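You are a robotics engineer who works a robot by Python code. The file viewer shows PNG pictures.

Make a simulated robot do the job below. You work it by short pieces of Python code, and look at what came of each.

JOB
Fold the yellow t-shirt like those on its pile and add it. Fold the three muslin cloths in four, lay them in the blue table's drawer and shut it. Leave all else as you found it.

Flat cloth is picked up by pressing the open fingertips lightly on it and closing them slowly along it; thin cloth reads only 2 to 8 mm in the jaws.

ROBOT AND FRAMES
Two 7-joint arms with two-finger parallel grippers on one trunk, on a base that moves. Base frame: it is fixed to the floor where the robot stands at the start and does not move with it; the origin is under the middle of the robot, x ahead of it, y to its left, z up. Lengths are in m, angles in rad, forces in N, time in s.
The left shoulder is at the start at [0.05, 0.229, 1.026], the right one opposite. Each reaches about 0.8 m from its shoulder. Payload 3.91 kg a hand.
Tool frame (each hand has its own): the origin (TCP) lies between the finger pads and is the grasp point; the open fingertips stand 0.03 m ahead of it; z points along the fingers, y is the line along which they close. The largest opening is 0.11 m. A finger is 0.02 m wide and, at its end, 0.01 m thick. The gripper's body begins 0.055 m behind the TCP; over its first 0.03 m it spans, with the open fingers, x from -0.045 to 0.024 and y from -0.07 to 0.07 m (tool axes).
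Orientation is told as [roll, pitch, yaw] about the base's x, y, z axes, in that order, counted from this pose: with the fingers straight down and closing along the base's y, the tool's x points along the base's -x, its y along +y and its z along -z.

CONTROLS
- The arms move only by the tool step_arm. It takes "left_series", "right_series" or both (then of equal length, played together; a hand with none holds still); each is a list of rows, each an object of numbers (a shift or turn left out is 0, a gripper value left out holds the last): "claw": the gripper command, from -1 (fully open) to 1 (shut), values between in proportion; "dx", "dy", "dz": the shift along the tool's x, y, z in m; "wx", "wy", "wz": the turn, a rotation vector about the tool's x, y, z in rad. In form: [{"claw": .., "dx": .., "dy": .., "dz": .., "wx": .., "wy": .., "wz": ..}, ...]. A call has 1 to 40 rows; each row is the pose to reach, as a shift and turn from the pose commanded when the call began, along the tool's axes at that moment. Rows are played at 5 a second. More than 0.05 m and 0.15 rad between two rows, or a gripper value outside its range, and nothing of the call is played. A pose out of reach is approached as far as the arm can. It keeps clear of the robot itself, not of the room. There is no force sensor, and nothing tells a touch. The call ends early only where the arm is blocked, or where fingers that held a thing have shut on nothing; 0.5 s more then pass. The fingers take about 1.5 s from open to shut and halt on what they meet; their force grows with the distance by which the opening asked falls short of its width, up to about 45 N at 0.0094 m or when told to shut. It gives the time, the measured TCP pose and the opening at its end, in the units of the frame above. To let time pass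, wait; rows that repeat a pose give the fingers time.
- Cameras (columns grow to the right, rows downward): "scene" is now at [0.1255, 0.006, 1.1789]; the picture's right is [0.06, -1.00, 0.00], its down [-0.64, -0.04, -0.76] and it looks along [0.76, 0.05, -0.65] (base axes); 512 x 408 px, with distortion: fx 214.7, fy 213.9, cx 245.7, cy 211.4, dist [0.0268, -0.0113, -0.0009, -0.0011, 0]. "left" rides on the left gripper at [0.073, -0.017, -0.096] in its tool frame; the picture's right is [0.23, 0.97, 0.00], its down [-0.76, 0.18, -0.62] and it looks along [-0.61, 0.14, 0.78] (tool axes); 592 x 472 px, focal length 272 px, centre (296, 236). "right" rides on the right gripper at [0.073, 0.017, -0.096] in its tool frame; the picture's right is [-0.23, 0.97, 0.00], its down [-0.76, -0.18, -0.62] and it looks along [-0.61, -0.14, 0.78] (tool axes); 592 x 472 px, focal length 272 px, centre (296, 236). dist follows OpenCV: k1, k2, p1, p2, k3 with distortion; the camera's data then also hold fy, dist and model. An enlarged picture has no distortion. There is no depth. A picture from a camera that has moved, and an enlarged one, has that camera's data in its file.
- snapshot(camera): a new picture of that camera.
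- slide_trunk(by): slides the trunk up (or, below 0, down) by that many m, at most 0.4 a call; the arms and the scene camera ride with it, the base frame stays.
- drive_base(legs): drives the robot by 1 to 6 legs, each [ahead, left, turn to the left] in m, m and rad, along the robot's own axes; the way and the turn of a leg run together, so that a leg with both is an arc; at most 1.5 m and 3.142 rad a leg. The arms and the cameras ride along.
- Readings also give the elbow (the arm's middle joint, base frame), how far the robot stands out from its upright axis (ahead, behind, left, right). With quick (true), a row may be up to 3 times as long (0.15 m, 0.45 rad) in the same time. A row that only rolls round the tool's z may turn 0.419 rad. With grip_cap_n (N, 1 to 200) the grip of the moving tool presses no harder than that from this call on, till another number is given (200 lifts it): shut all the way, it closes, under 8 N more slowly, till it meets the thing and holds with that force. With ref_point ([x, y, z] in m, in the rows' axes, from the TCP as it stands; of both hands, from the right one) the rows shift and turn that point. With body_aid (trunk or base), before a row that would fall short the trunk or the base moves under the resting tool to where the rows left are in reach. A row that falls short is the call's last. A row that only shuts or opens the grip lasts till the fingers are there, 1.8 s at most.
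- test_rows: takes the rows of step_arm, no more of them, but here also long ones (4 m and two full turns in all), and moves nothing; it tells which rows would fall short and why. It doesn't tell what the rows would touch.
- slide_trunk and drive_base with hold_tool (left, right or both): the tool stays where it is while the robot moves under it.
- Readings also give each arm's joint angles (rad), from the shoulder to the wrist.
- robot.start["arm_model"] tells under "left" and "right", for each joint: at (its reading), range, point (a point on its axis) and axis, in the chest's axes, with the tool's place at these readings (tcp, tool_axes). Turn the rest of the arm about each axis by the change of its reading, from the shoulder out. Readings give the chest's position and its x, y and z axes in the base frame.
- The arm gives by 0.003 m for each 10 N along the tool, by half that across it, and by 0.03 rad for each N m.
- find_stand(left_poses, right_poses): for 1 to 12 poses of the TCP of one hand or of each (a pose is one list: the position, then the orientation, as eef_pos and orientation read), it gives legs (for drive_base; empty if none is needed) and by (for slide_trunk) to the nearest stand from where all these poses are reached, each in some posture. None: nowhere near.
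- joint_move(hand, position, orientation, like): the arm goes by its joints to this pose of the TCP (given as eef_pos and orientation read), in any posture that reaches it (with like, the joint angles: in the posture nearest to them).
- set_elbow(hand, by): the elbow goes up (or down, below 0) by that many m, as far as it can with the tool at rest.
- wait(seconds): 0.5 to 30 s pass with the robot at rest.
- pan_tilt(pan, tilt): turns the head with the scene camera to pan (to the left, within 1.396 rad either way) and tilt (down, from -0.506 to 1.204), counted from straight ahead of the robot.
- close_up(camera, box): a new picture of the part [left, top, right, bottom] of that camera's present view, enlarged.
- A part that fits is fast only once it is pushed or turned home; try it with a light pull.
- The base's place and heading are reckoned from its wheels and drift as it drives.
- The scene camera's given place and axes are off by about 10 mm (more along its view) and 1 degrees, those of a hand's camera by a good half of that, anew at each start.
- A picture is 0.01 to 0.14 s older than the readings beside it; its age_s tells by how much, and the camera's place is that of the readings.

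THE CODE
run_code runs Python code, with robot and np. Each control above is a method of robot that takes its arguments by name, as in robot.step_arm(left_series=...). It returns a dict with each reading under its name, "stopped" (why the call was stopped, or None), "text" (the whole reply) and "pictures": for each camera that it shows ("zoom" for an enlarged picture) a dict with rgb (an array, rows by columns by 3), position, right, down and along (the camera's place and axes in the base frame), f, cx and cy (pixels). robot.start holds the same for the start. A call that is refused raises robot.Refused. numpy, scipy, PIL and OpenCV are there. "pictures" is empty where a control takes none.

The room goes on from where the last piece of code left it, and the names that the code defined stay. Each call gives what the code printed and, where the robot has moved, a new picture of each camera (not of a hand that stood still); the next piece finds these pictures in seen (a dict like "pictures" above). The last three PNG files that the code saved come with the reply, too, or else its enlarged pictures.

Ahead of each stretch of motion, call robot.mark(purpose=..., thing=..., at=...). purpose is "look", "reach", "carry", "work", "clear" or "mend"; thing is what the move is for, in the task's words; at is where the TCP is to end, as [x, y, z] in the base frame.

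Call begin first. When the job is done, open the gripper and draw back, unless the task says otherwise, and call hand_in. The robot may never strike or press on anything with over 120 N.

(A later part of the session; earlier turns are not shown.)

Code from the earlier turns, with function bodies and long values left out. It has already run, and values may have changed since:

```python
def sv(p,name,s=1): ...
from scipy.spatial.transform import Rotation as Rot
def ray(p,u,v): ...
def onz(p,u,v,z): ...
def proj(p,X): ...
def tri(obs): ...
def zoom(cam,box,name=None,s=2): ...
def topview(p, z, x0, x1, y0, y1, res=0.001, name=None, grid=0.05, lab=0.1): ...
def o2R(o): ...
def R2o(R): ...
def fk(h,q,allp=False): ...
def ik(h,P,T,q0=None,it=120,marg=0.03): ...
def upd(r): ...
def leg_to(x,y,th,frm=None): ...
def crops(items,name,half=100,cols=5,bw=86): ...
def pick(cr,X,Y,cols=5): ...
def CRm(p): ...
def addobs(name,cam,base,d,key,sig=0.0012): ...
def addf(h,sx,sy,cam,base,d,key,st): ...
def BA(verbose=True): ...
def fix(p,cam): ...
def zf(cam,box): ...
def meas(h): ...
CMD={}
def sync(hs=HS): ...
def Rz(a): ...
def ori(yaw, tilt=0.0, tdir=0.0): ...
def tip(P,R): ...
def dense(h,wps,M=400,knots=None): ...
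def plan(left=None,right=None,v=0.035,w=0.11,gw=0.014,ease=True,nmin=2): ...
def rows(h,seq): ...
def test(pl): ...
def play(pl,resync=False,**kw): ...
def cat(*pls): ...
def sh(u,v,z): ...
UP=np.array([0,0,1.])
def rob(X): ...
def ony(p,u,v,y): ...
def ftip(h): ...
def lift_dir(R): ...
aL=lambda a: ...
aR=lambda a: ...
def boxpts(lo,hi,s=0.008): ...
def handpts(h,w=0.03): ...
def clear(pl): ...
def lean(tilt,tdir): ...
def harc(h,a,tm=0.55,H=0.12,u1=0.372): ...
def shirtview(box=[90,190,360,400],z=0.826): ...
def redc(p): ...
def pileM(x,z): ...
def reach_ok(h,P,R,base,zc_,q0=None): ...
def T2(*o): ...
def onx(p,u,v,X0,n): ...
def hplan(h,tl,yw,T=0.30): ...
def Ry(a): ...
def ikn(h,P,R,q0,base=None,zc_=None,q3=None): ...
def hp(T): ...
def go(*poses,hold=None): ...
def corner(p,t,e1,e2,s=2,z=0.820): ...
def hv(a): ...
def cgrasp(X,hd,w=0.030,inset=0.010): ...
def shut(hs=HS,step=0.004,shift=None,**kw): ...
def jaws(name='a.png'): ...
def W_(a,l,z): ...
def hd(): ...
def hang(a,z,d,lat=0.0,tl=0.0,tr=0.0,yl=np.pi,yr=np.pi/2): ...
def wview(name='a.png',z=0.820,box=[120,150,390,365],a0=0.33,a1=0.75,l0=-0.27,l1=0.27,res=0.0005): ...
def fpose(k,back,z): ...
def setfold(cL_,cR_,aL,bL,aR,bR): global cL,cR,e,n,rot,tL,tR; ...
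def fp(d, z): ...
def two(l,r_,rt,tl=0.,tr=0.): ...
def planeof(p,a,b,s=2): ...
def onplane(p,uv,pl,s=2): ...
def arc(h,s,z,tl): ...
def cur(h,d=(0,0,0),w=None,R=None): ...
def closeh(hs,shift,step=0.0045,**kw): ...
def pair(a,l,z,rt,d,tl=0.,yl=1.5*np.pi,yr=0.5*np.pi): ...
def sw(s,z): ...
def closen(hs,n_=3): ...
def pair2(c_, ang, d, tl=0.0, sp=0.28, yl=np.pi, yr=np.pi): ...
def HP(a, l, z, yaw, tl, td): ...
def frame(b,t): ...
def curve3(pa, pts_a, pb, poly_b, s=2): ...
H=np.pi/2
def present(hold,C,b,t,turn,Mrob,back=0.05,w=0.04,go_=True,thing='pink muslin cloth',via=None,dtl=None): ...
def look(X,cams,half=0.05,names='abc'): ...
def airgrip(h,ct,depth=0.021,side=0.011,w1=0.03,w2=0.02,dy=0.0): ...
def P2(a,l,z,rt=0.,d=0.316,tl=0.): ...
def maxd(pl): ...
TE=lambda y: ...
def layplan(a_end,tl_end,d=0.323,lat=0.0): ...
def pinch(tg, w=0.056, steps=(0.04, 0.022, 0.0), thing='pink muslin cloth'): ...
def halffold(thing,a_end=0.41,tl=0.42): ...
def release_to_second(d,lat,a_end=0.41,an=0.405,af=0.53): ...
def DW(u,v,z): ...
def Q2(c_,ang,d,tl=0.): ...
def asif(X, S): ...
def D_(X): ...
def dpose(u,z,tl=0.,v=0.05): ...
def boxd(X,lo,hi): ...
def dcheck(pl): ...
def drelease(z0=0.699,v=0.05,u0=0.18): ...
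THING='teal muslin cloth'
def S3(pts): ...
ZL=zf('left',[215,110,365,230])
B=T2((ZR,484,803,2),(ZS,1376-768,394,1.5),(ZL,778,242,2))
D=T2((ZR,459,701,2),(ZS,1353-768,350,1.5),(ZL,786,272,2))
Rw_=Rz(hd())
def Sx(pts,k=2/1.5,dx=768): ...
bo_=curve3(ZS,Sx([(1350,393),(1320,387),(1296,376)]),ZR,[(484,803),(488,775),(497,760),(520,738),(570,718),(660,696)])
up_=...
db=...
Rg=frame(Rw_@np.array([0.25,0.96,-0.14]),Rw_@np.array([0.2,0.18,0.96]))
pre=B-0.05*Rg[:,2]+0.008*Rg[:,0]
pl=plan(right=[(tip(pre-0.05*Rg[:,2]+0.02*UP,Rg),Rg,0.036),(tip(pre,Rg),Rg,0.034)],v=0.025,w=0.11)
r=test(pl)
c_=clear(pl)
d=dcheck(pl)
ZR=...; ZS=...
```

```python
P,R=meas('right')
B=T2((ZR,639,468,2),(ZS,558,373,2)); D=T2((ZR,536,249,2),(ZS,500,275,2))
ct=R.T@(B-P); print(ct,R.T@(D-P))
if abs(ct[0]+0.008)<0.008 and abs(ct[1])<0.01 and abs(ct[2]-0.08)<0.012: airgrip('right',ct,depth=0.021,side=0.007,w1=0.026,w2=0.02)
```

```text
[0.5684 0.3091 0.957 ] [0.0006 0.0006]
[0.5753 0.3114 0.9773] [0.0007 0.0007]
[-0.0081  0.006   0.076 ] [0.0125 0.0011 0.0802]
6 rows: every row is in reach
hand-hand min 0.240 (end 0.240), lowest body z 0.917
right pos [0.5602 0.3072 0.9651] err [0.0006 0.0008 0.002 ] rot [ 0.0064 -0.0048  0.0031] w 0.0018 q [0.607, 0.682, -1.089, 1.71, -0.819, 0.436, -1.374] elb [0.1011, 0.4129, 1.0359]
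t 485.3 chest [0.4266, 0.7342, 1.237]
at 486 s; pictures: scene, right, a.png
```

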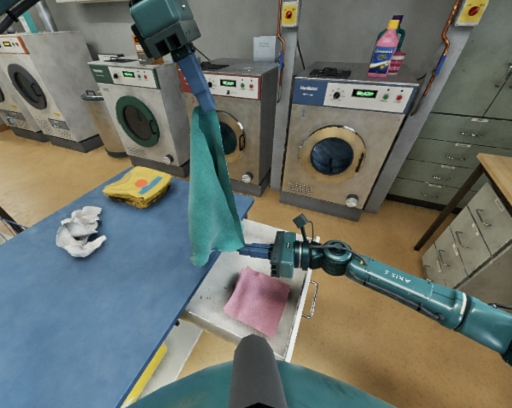

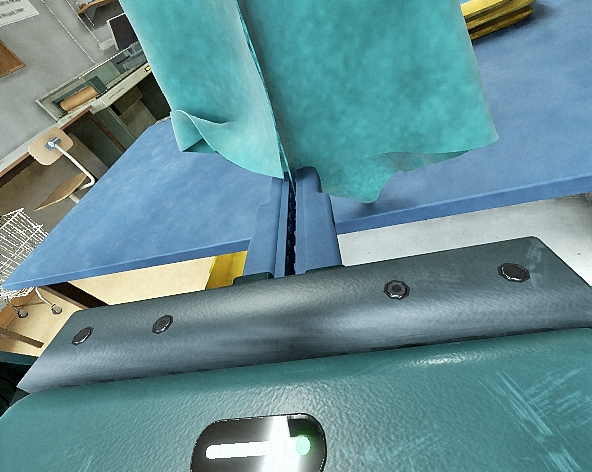

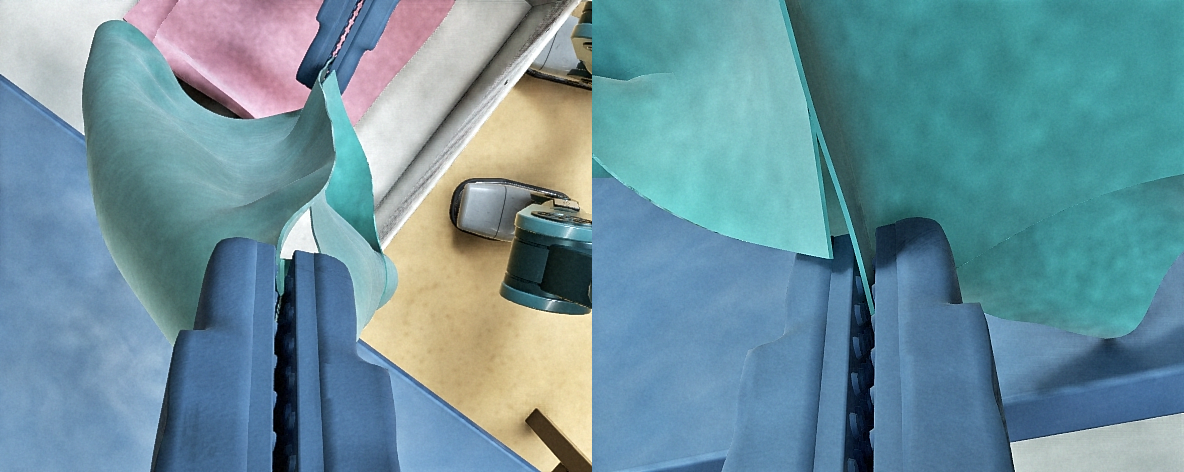

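```python
Lw=[(*HP(0.48,0.125,1.235,H,0.65,-H),0.0),(*HP(0.47,0.16,1.15,H,1.0,-H),0.0),(*HP(0.47,0.11,1.05,H,1.2,-H),0.0),(*HP(0.47,0.045,1.005,H,1.3,-H),0.0),(*HP(0.47,0.055,1.005,H,1.3,-H),0.036),(*HP(0.47,0.13,1.01,H,1.3,-H),0.04)]
Rw=[(*HP(0.45,-0.085,1.05,-H-0.12,1.0,H-0.15),0.0),(*HP(0.46,-0.13,1.18,-H,0.55,H),0.0),(*HP(0.47,-0.075,1.275,-H,0.35,H),0.0),(*HP(0.47,-0.035,1.29,-H,0.3,H),0.0),(*HP(0.47,-0.033,1.292,-H,0.3,H),0.0),(*HP(0.47,-0.03,1.295,-H,0.3,H),0.0)]
pl=plan(left=Lw,right=Rw,v=0.028,w=0.11); r=test(pl); c_=clear(pl); d=dcheck(pl)
md=max(np.linalg.norm((a[0]+0.03*a[1][:,2])-(b[0]+0.03*b[1][:,2])) for a,b in zip(pl['left'],pl['right']) if a[2]<0.004); print(md,np.linalg.norm(ftip('left')-ftip('right')))
if 'every row' in r['text'] and c_>0.02 and md<0.322:
    robot.mark(purpose='work',thing=THING,at=list(Lw[-1][0])); play(pl)
    Z=zf('scene',[160,110,360,310]); sv(Z,'b.png',2)
```

```text
24 rows: every row is in reach
hand-hand min 0.221 (end 0.283), lowest body z 0.925
{'table': np.float64(0.165), 'front': np.float64(0.149), 'near': np.float64(0.179), 'far': np.float64(0.242), 'floor': np.float64(0.24)}
0.3152598784962266 0.31972036923809316
left pos [0.7286 0.3401 1.0198] err [-0.0001  0.0005  0.0018] rot [-0.0011  0.0017 -0.0019] w 0.04 q [0.927, 0.977, -1.194, 1.538, -0.548, 1.021, -1.62] elb [0.9431, 0.69, 1.1299]
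right pos [0.5396 0.2755 1.3258] err [-0.0017 -0.001   0.0021] rot [ 0.0049 -0.0057 -0.0023] w 0.0018 q [2.012, 0.34, -1.356, 1.253, -1.094, 1.763, -0.487] elb [0.229, 0.3329, 1.3691]
t 491.1 chest [0.4266, 0.7342, 1.2375]
at 491 s; pictures: scene, right, left, b.png
```

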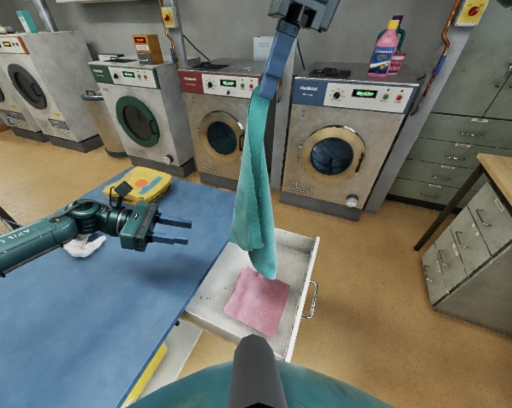

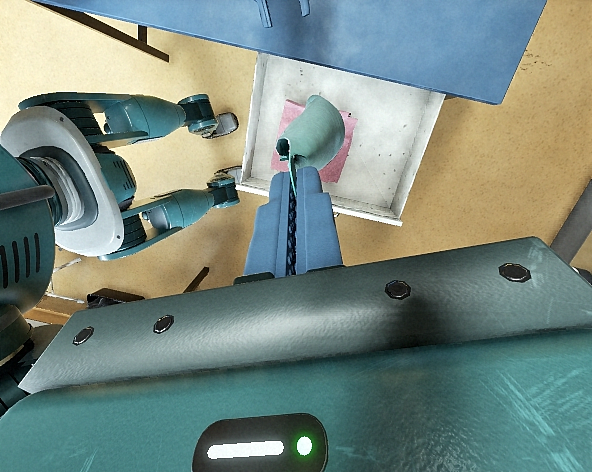

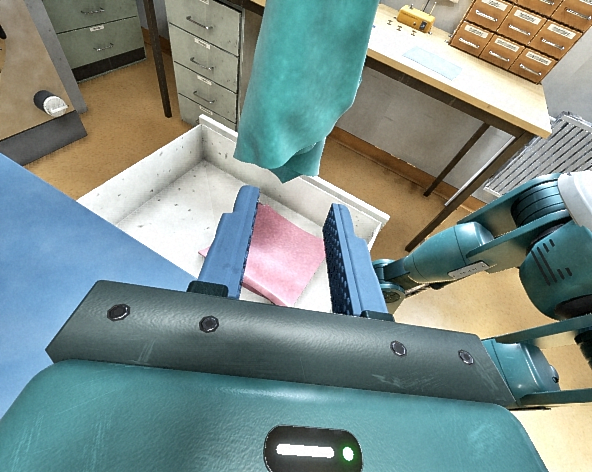

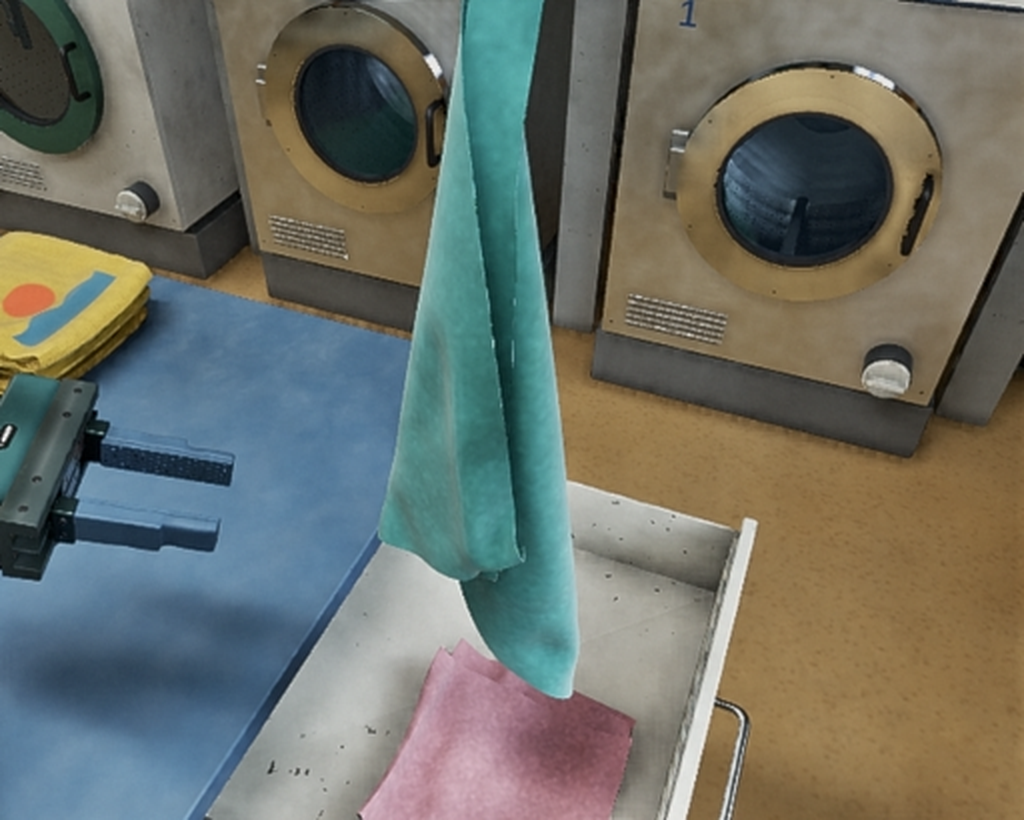

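```python
ZS=zf('scene',[220,215,295,285]); sv(ZS,'b.png',2)
ZR=zf('right',[255,85,365,185]); sv(ZR,'a.png',2)
ZL=zf('left',[220,40,400,190]); sv(ZL,'c.png',2)
```

```text
at 493 s; pictures: b.png, a.png, c.png
```

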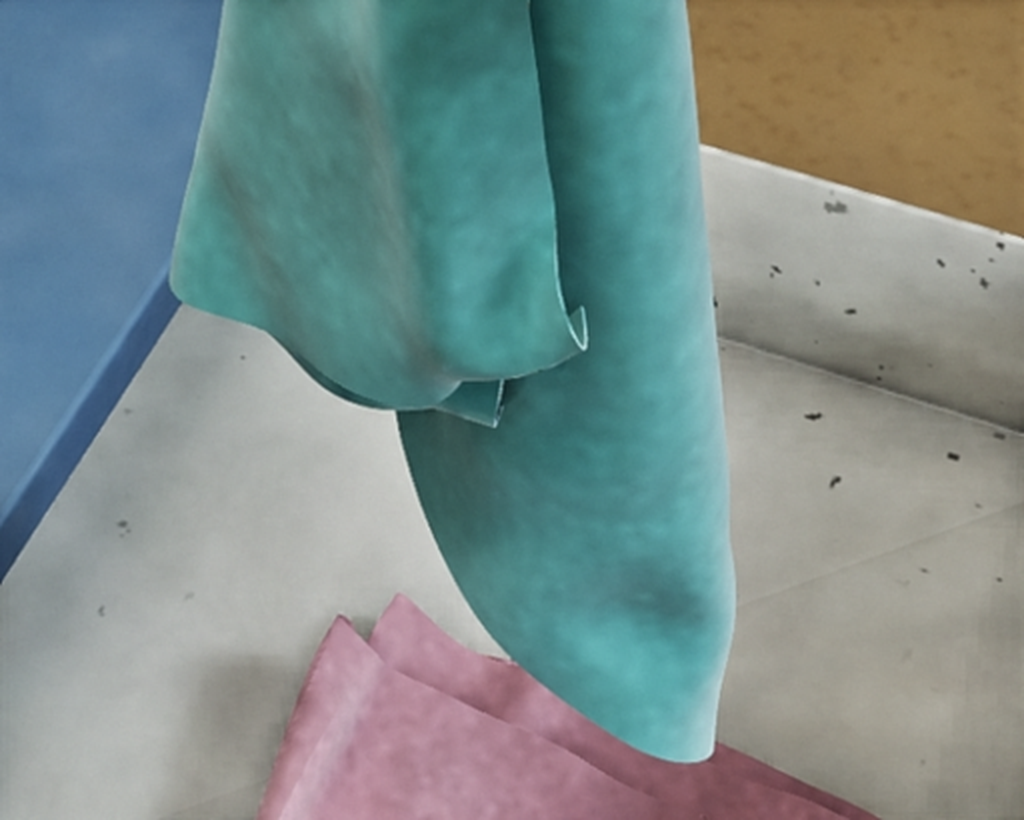

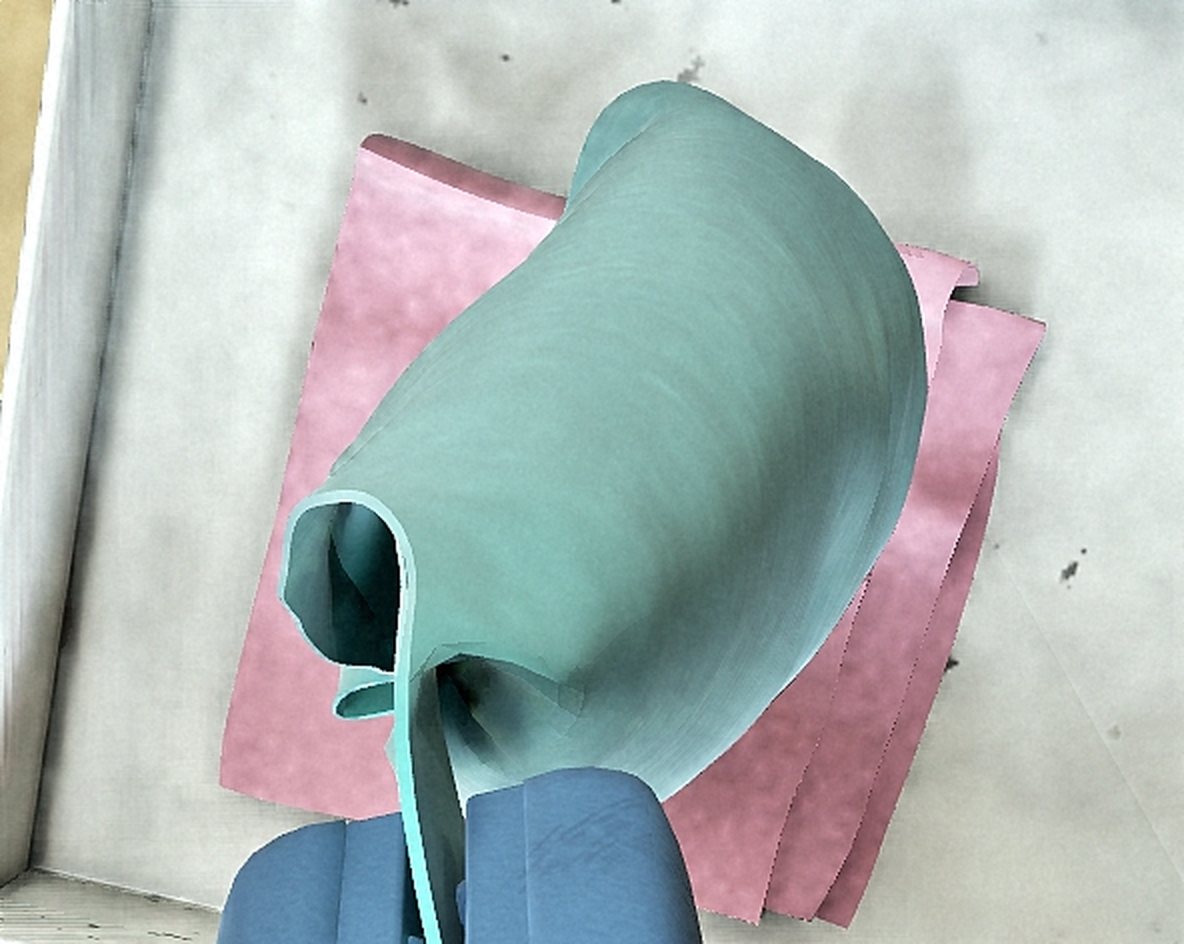

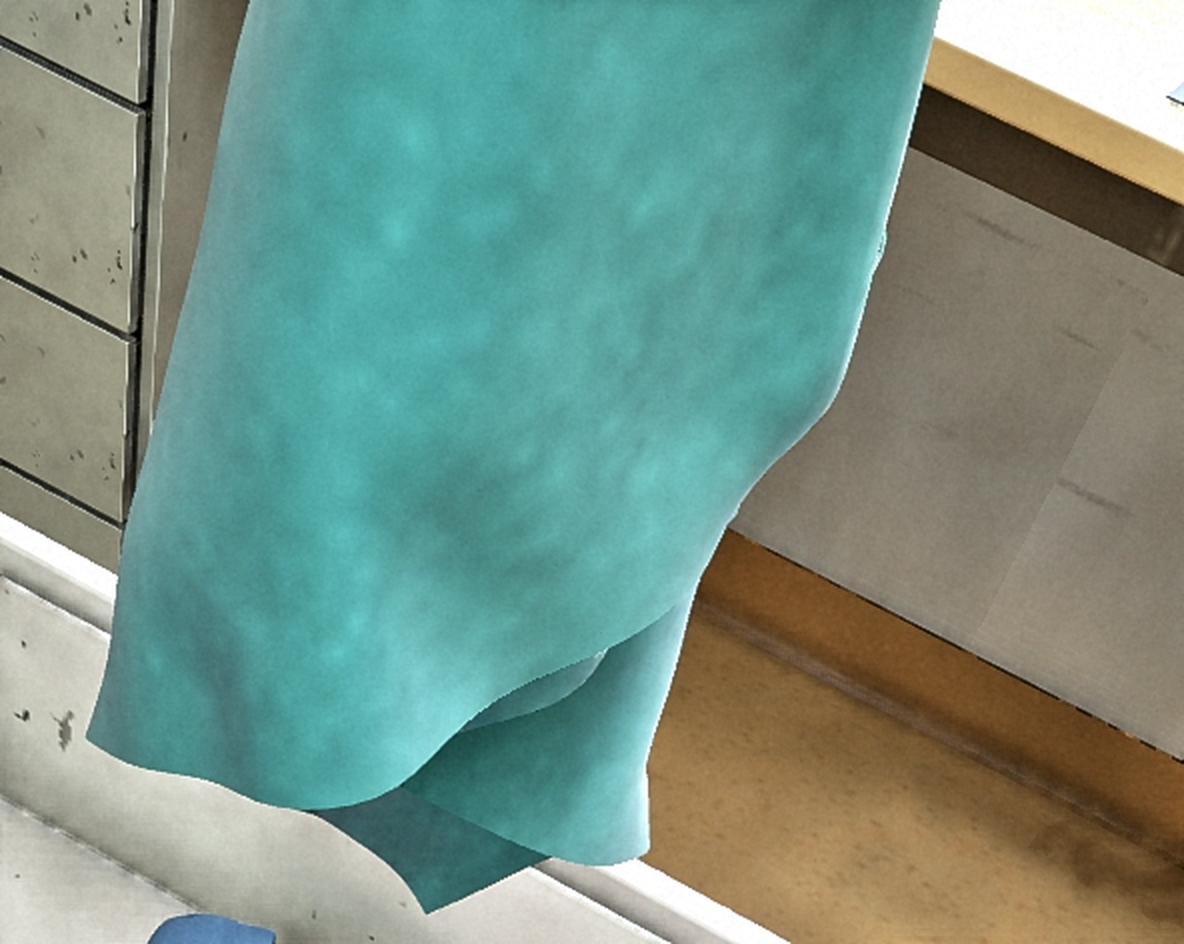

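```python
def epi(pa,uv,pb,zs,s=2): 
    for z in zs:
        X=onz(pa,uv[0]/s,uv[1]/s,z); print('  z',z,rob(X).round(3),(proj(pb,X)[0]*s).round())
print('C'); epi(ZS,(495,427),ZL,[0.93,0.95,0.96,0.97,0.98,1.0]); epi(ZS,(495,427),ZR,[0.95,0.97,0.99])
print('A J'); epi(ZS,(587,345),ZR,[0.97,0.99,1.0,1.01]); epi(ZS,(587,345),ZL,[0.99,1.0])
print('low',rob(T2((ZS,712,755,2),(ZL,648,855,2))))
```

```text
C
  z 0.93 [ 0.471 -0.026  0.93 ] [440. 713.]
  z 0.95 [ 0.455 -0.025  0.95 ] [548. 645.]
  z 0.96 [ 0.448 -0.025  0.96 ] [606. 608.]
  z 0.97 [ 0.44  -0.024  0.97 ] [667. 569.]
  z 0.98 [ 0.432 -0.024  0.98 ] [731. 529.]
  z 1.0 [ 0.417 -0.022  1.   ] [870. 441.]
  z 0.95 [ 0.455 -0.025  0.95 ] [529. 575.]
  z 0.97 [ 0.44  -0.024  0.97 ] [436. 595.]
  z 0.99 [ 0.425 -0.023  0.99 ] [336. 617.]
A J
  z 0.97 [ 0.461 -0.045  0.97 ] [577. 687.]
  z 0.99 [ 0.444 -0.042  0.99 ] [476. 707.]
  z 1.0 [ 0.436 -0.041  1.   ] [423. 718.]
  z 1.01 [ 0.428 -0.04   1.01 ] [367. 729.]
  z 0.99 [ 0.444 -0.042  0.99 ] [678. 390.]
  z 1.0 [ 0.436 -0.041  1.   ] [747. 346.]
[0.4941 0.3163 0.8744] [0.004 0.004]
low [ 0.4172 -0.0709  0.8744]
at 493 s; pictures: none, as the robot has not moved
```

```python
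A_=W_(0.427,-0.040,1.012)
b0=Rw_@np.array([-0.45,0.88,-0.15]); t0=Rw_@np.array([0.1,0.05,1.0])
M0=ftip('right'); turn=-2.6
for turn,tl in[(-2.7,0.3),(-2.7,0.1),(-2.4,0.1),(-2.4,0.0),(-2.1,0.0)]:
    M1=W_(0.52,-0.01,1.29); Q=Rz(turn); An=M1+Q@(A_-M0); Rg=frame(Q@b0,Q@t0); pre=An-0.075*Rg[:,2]+0.035*Rg[:,0]
    Rw=[(*HP(0.47+0.05*k,-0.03+0.02*k,1.293,-H+turn*k,0.3+(tl-0.3)*k,H+turn*k),0.0) for k in(0.33,0.66,1.0)]
    P,R=CMD['left']; sl=lambda k:R@Rot.from_rotvec(k*Rot.from_matrix(R.T@Rg).as_rotvec()).as_matrix()
    Lw=[(tip(ftip('left')+(pre-ftip('left'))*k*0.7,sl(k)),sl(k),0.036) for k in(0.33,0.66)]+[(tip(pre,Rg),Rg,0.034)]
    pl=plan(left=Lw,right=Rw,v=0.025,w=0.11); r=test(pl); c_=clear(pl); print(turn,tl,rob(An),rob(pre),Rw_.T@Rg[:,2])
    if 'every row' in r['text']: break
```

```text
27 rows: every row is in reach
hand-hand min 0.189 (end 0.189), lowest body z 0.990
-2.7 0.3 [0.5546 0.0174 1.007 ] [0.4976 0.0564 1.0526] [ 0.7832 -0.6034 -0.15  ]
at 493 s; pictures: scene
```

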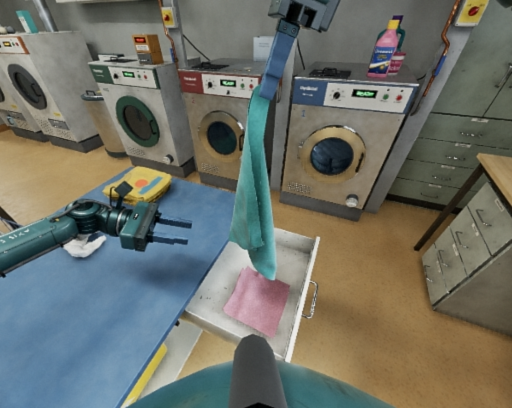

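```python
pre=An-0.09*Rg[:,2]+0.035*Rg[:,0]
Lw=[(tip(ftip('left')+(pre-ftip('left'))*k*0.6,sl(k)),sl(k),0.036) for k in(0.33,0.66)]+[(tip(pre,Rg),Rg,0.034)]
pl=plan(left=Lw,right=Rw,v=0.025,w=0.12); r=test(pl); c_=clear(pl)
if 'every row' in r['text']:
    robot.mark(purpose='reach',thing=THING,at=list(tip(An+0.02*Rg[:,2],Rg))); play(pl)
```

```text
24 rows: every row is in reach
hand-hand min 0.199 (end 0.199), lowest body z 0.990
left pos [0.6546 0.3232 1.0607] err [-0.0002  0.0004  0.0013] rot [ 0.0028  0.0007 -0.0003] w 0.034 q [1.014, 0.991, -1.52, 2.238, -0.424, -0.613, -1.663] elb [0.9461, 0.688, 1.1391]
right pos [0.5897 0.2443 1.323 ] err [-0.0012 -0.0001  0.0013] rot [ 0.     -0.0069  0.0011] w 0.0018 q [2.218, -0.162, -1.841, 0.702, -1.166, 1.936, 1.904] elb [0.368, 0.404, 1.4151]
t 498.5 chest [0.4265, 0.7343, 1.237]
at 499 s; pictures: scene, right, left
```

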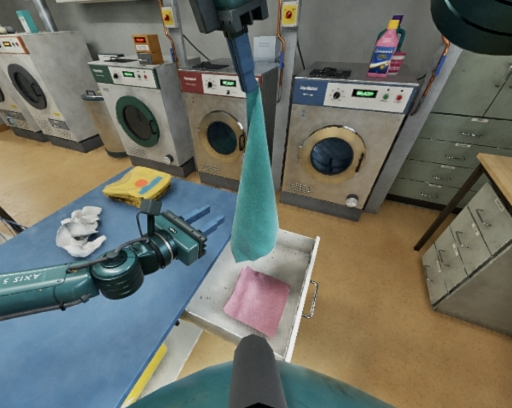

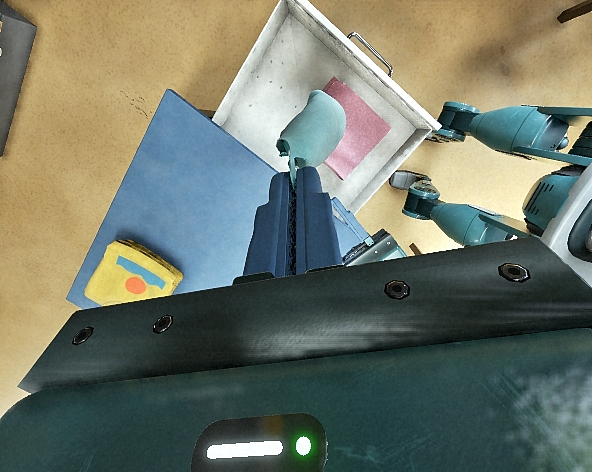

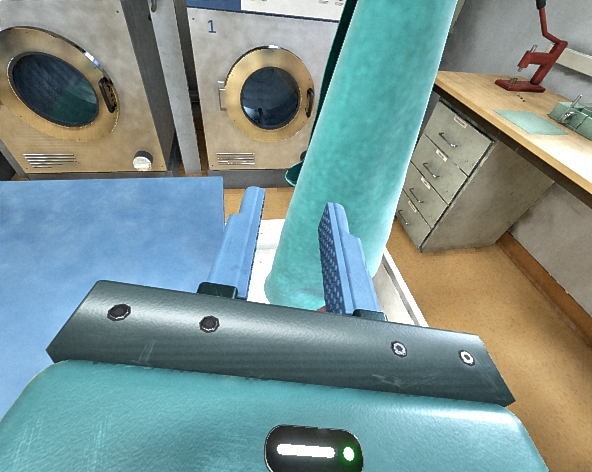

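```python
ZL,ZS,ZR=look(An,['left','scene','right'],half=0.06)
```

```text
at 499 s; pictures: a.png, b.png, c.png
```

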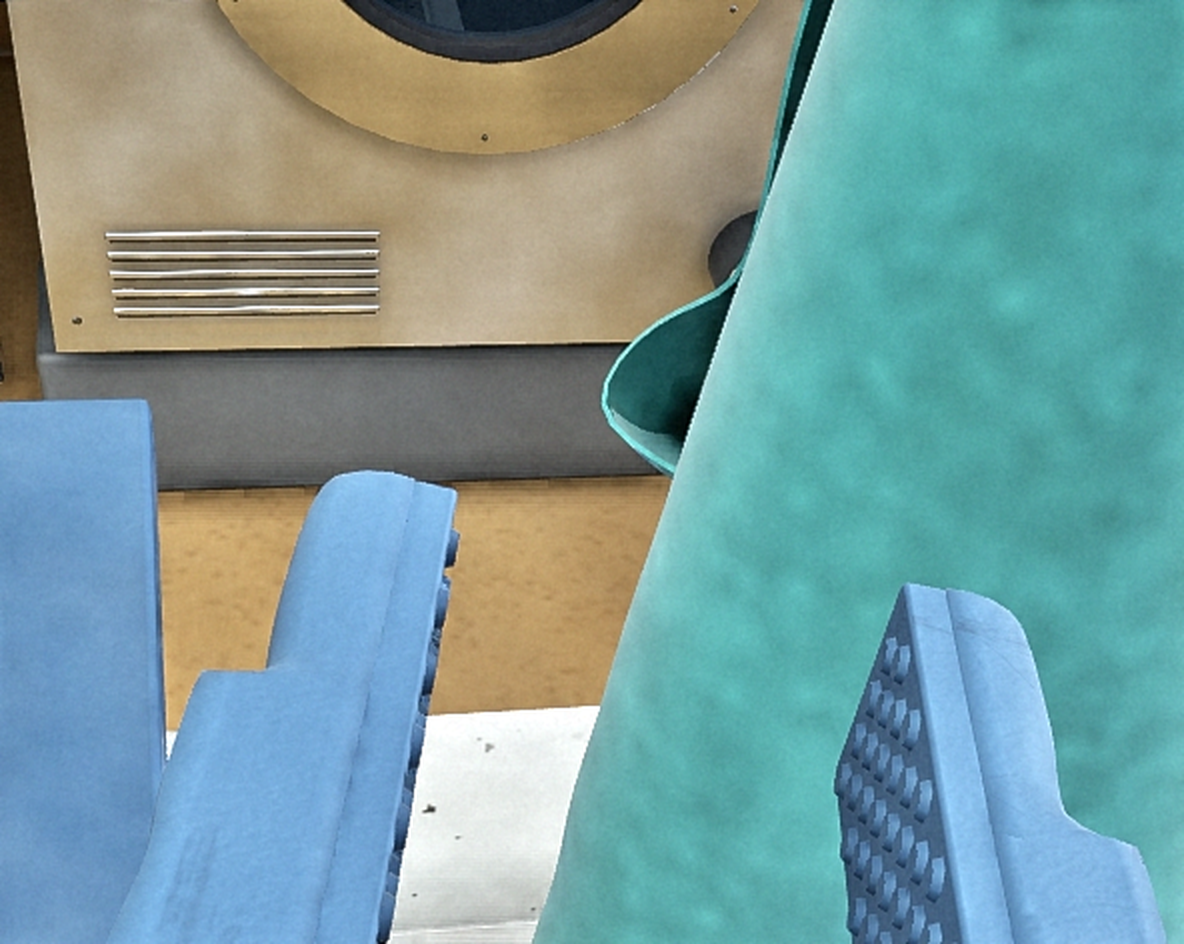

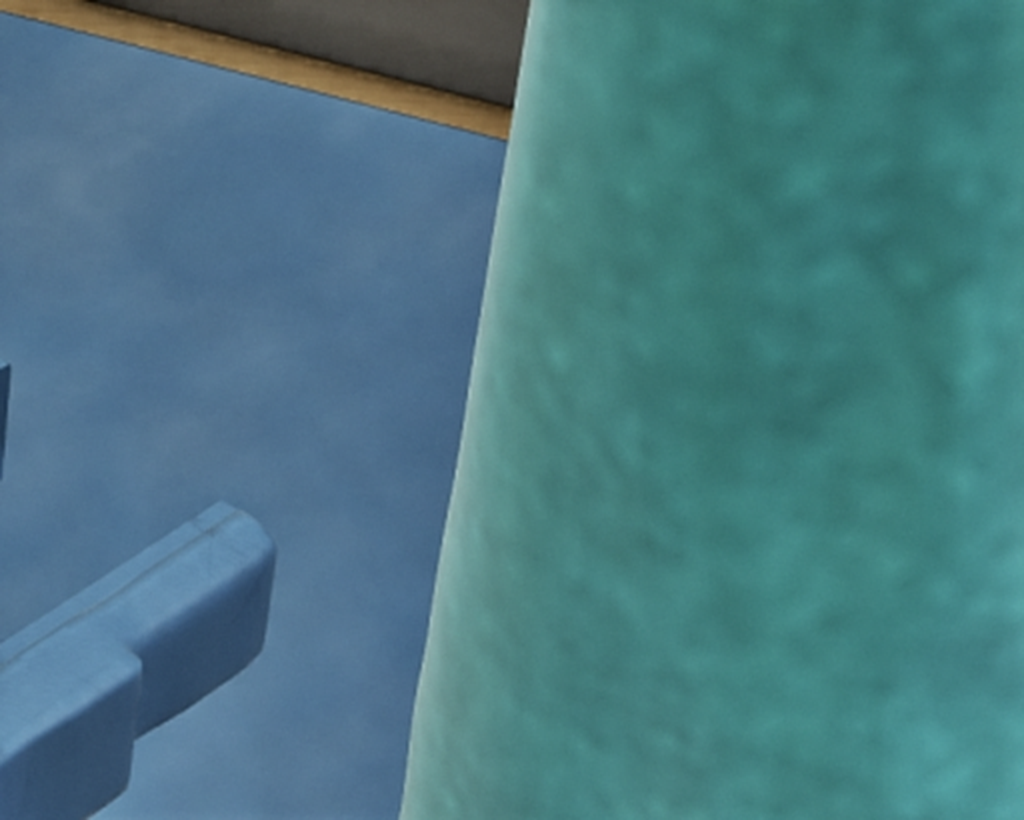

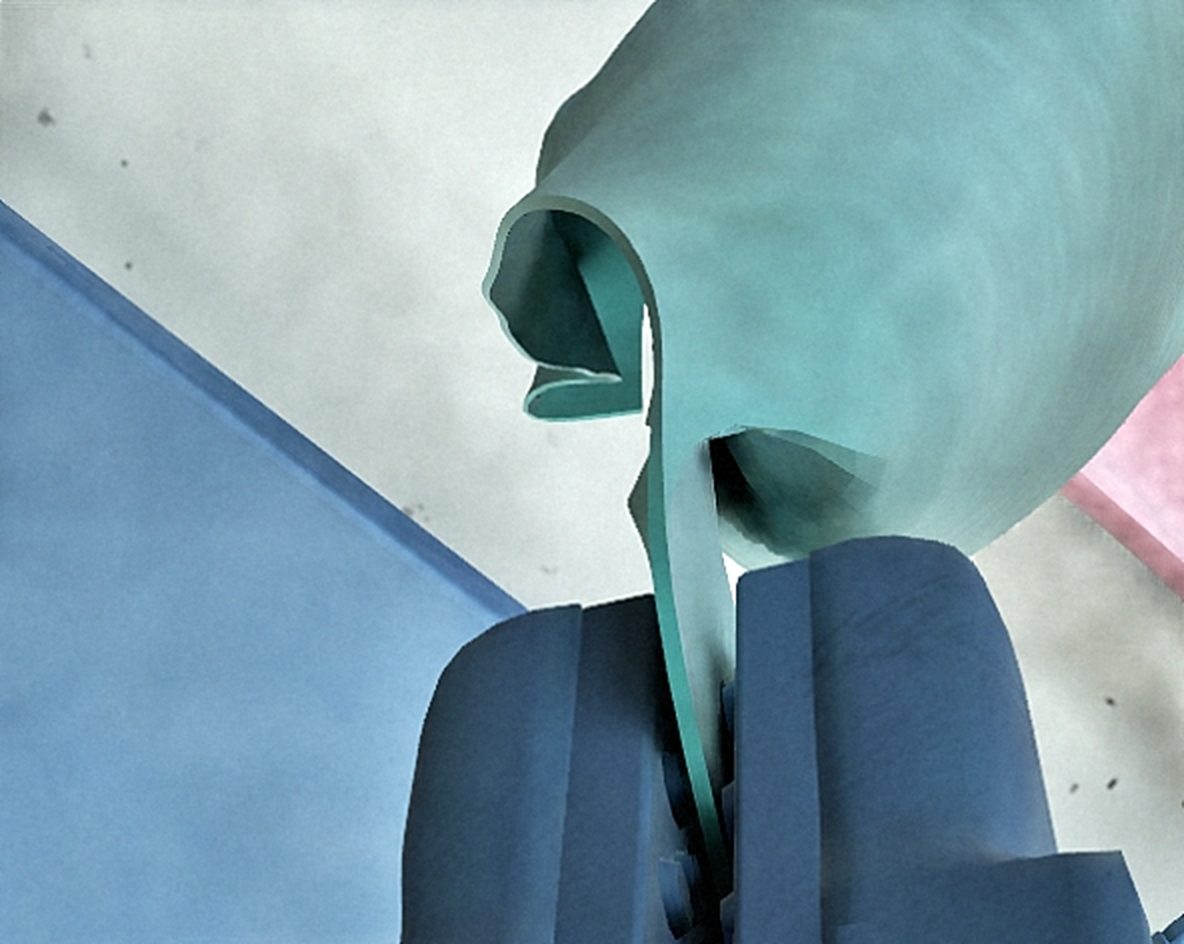

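```python
ap=T2((ZL,604,400,2),(ZR,527,405,2)); kk=T2((ZL,737,278,2),(ZR,620,378,2)); print('apex',rob(ap),'kink',rob(kk))
for z in(0.99,1.0,1.01): X=onz(ZR,642/2,410/2,z); print('tip',rob(X),proj(ZL,X)*2)
e_up=curve3(ZL,[(765,200),(785,100),(805,5)],ZR,[(620,378),(580,370),(535,360),(505,325),(487,290)]); print(np.array([rob(x) for x in e_up]))
for uv in[(570,240),(630,500),(648,425),(645,305),(540,175)]: print(uv,[rob(onz(ZR,uv[0]/2,uv[1]/2,z)).round(3) for z in(0.9,0.96,1.02)])
```

```text
[0.6178 0.2023 1.0095] [0.0004 0.0004]
[0.6059 0.2118 1.0328] [0.0003 0.0003]
apex [0.5647 0.01   1.0095] kink [0.5519 0.0018 1.0328]
tip [0.5522 0.0099 0.99  ] [[640.6003 568.6124]]
tip [0.5514 0.0087 1.    ] [[659.4681 511.032 ]]
tip [0.5506 0.0076 1.01  ] [[679.4261 450.1249]]
[[ 0.5509  0.0006  1.0435]
 [ 0.5509 -0.0004  1.0556]
 [ 0.5515 -0.0015  1.066 ]]
(570, 240) [array([ 0.576, -0.002,  0.9  ]), array([ 0.569, -0.007,  0.96 ]), array([ 0.562, -0.011,  1.02 ])]
(630, 500) [array([0.558, 0.034, 0.9  ]), array([0.554, 0.026, 0.96 ]), array([0.549, 0.017, 1.02 ])]
(648, 425) [array([0.558, 0.022, 0.9  ]), array([0.553, 0.015, 0.96 ]), array([0.549, 0.008, 1.02 ])]
(645, 305) [array([0.562, 0.005, 0.9  ]), array([ 0.557, -0.001,  0.96 ]), array([ 0.552, -0.006,  1.02 ])]
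(540, 175) [array([ 0.582, -0.011,  0.9  ]), array([ 0.575, -0.014,  0.96 ]), array([ 0.567, -0.017,  1.02 ])]
at 499 s; pictures: none, as the robot has not moved
```

```python
hdg=np.radians(-82); Rg=frame(Rw_@np.array([np.cos(hdg),np.sin(hdg),-0.15]),UP)
K=W_(0.553,0.0,1.052); pre=K-0.05*Rg[:,2]
P,R=CMD['left']; Rm=R@Rot.from_rotvec(0.5*Rot.from_matrix(R.T@Rg).as_rotvec()).as_matrix()
pl=plan(left=[(tip(W_(0.515,0.072,1.058),Rm),Rm,0.027),(tip(pre,Rg),Rg,0.022)],v=0.02,w=0.11); r=test(pl); c_=clear(pl)
if 'every row' in r['text']:
    play(pl); ZL,ZR=look(W_(0.553,0.003,1.03),['left','right'],half=0.055)
```

```text
9 rows: every row is in reach
hand-hand min 0.182 (end 0.182), lowest body z 1.017
left pos [0.6751 0.2463 1.0661] err [-0.0002  0.0007  0.0022] rot [-0.0002  0.0011 -0.0004] w 0.022 q [1.1, 0.759, -1.299, 1.424, -0.426, 0.787, -1.578] elb [0.9169, 0.6189, 1.1341]
t 501.0 chest [0.4265, 0.7343, 1.237]
at 501 s; pictures: scene, left, a.png, b.png
```

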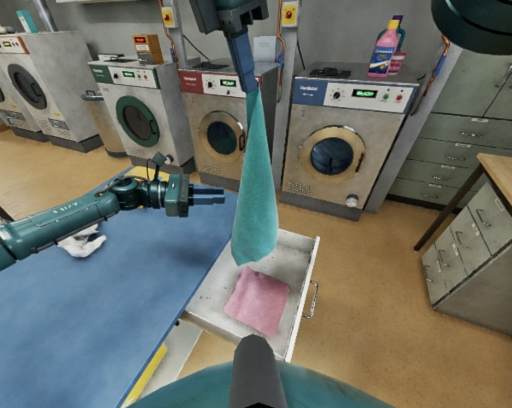

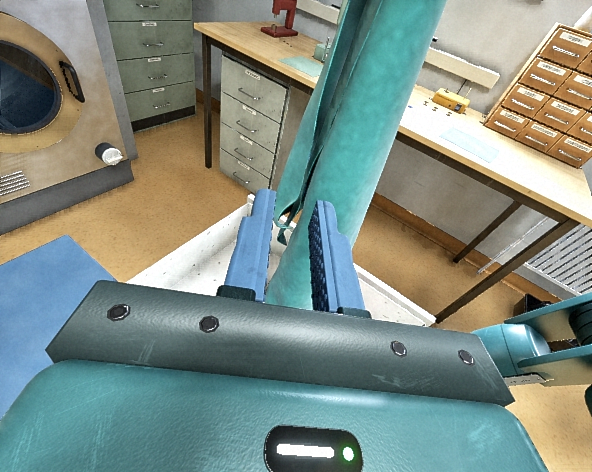

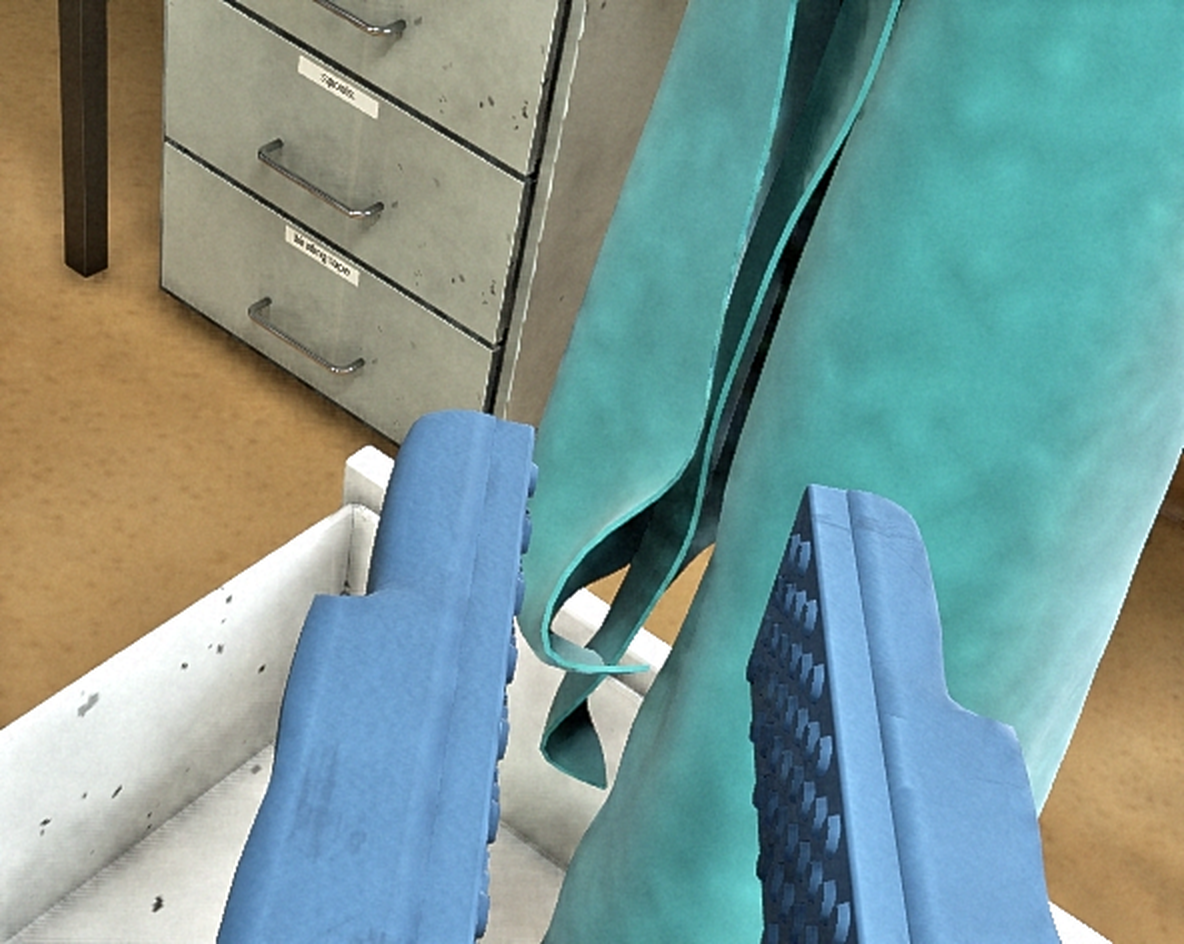

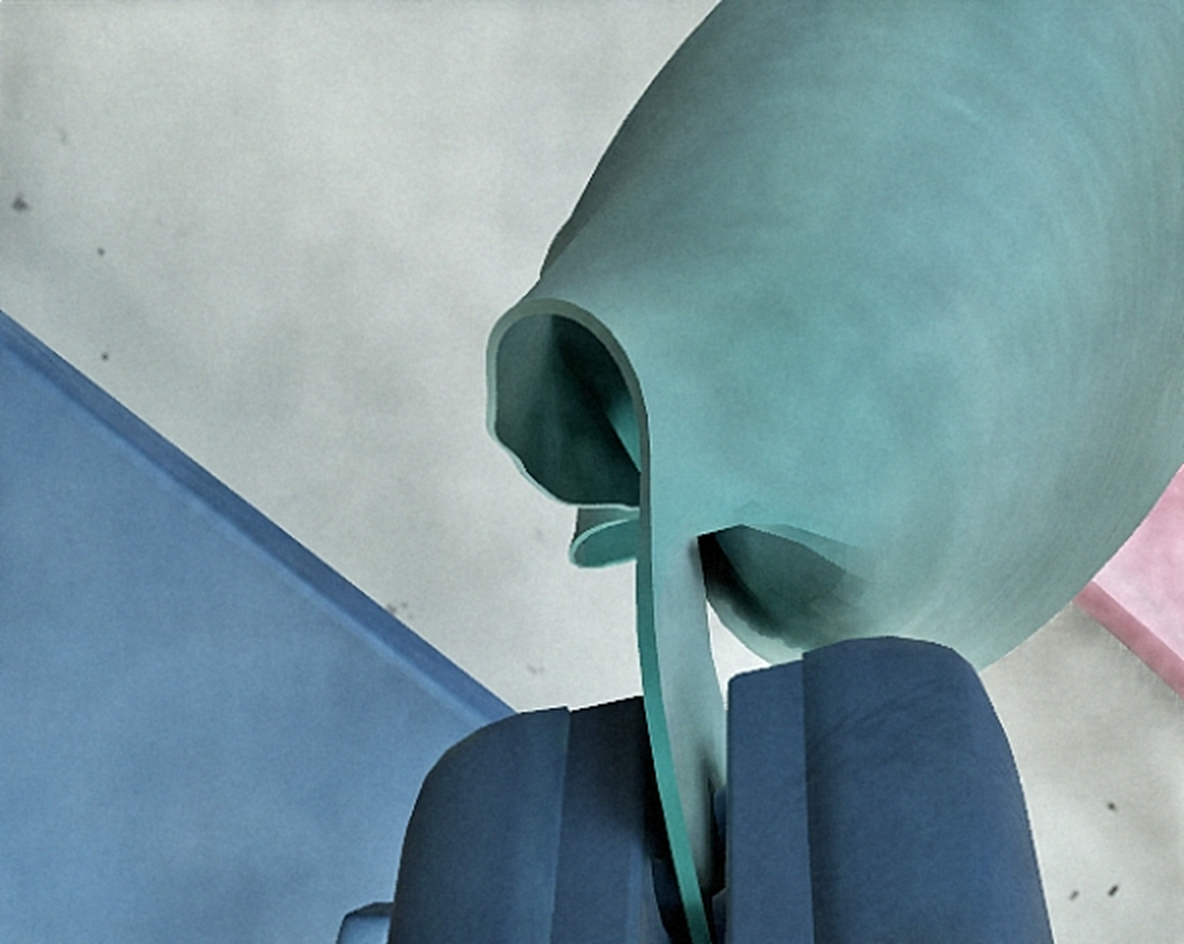

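```python
ZL=zf('left',[255,190,335,270]); sv(ZL,'a.png',2)
ZS=zf('scene',[215,215,290,275]); sv(ZS,'b.png',2)
ZR=zf('right',[265,125,315,175]); sv(ZR,'c.png',2)
```

```text
at 501 s; pictures: a.png, b.png, c.png
```

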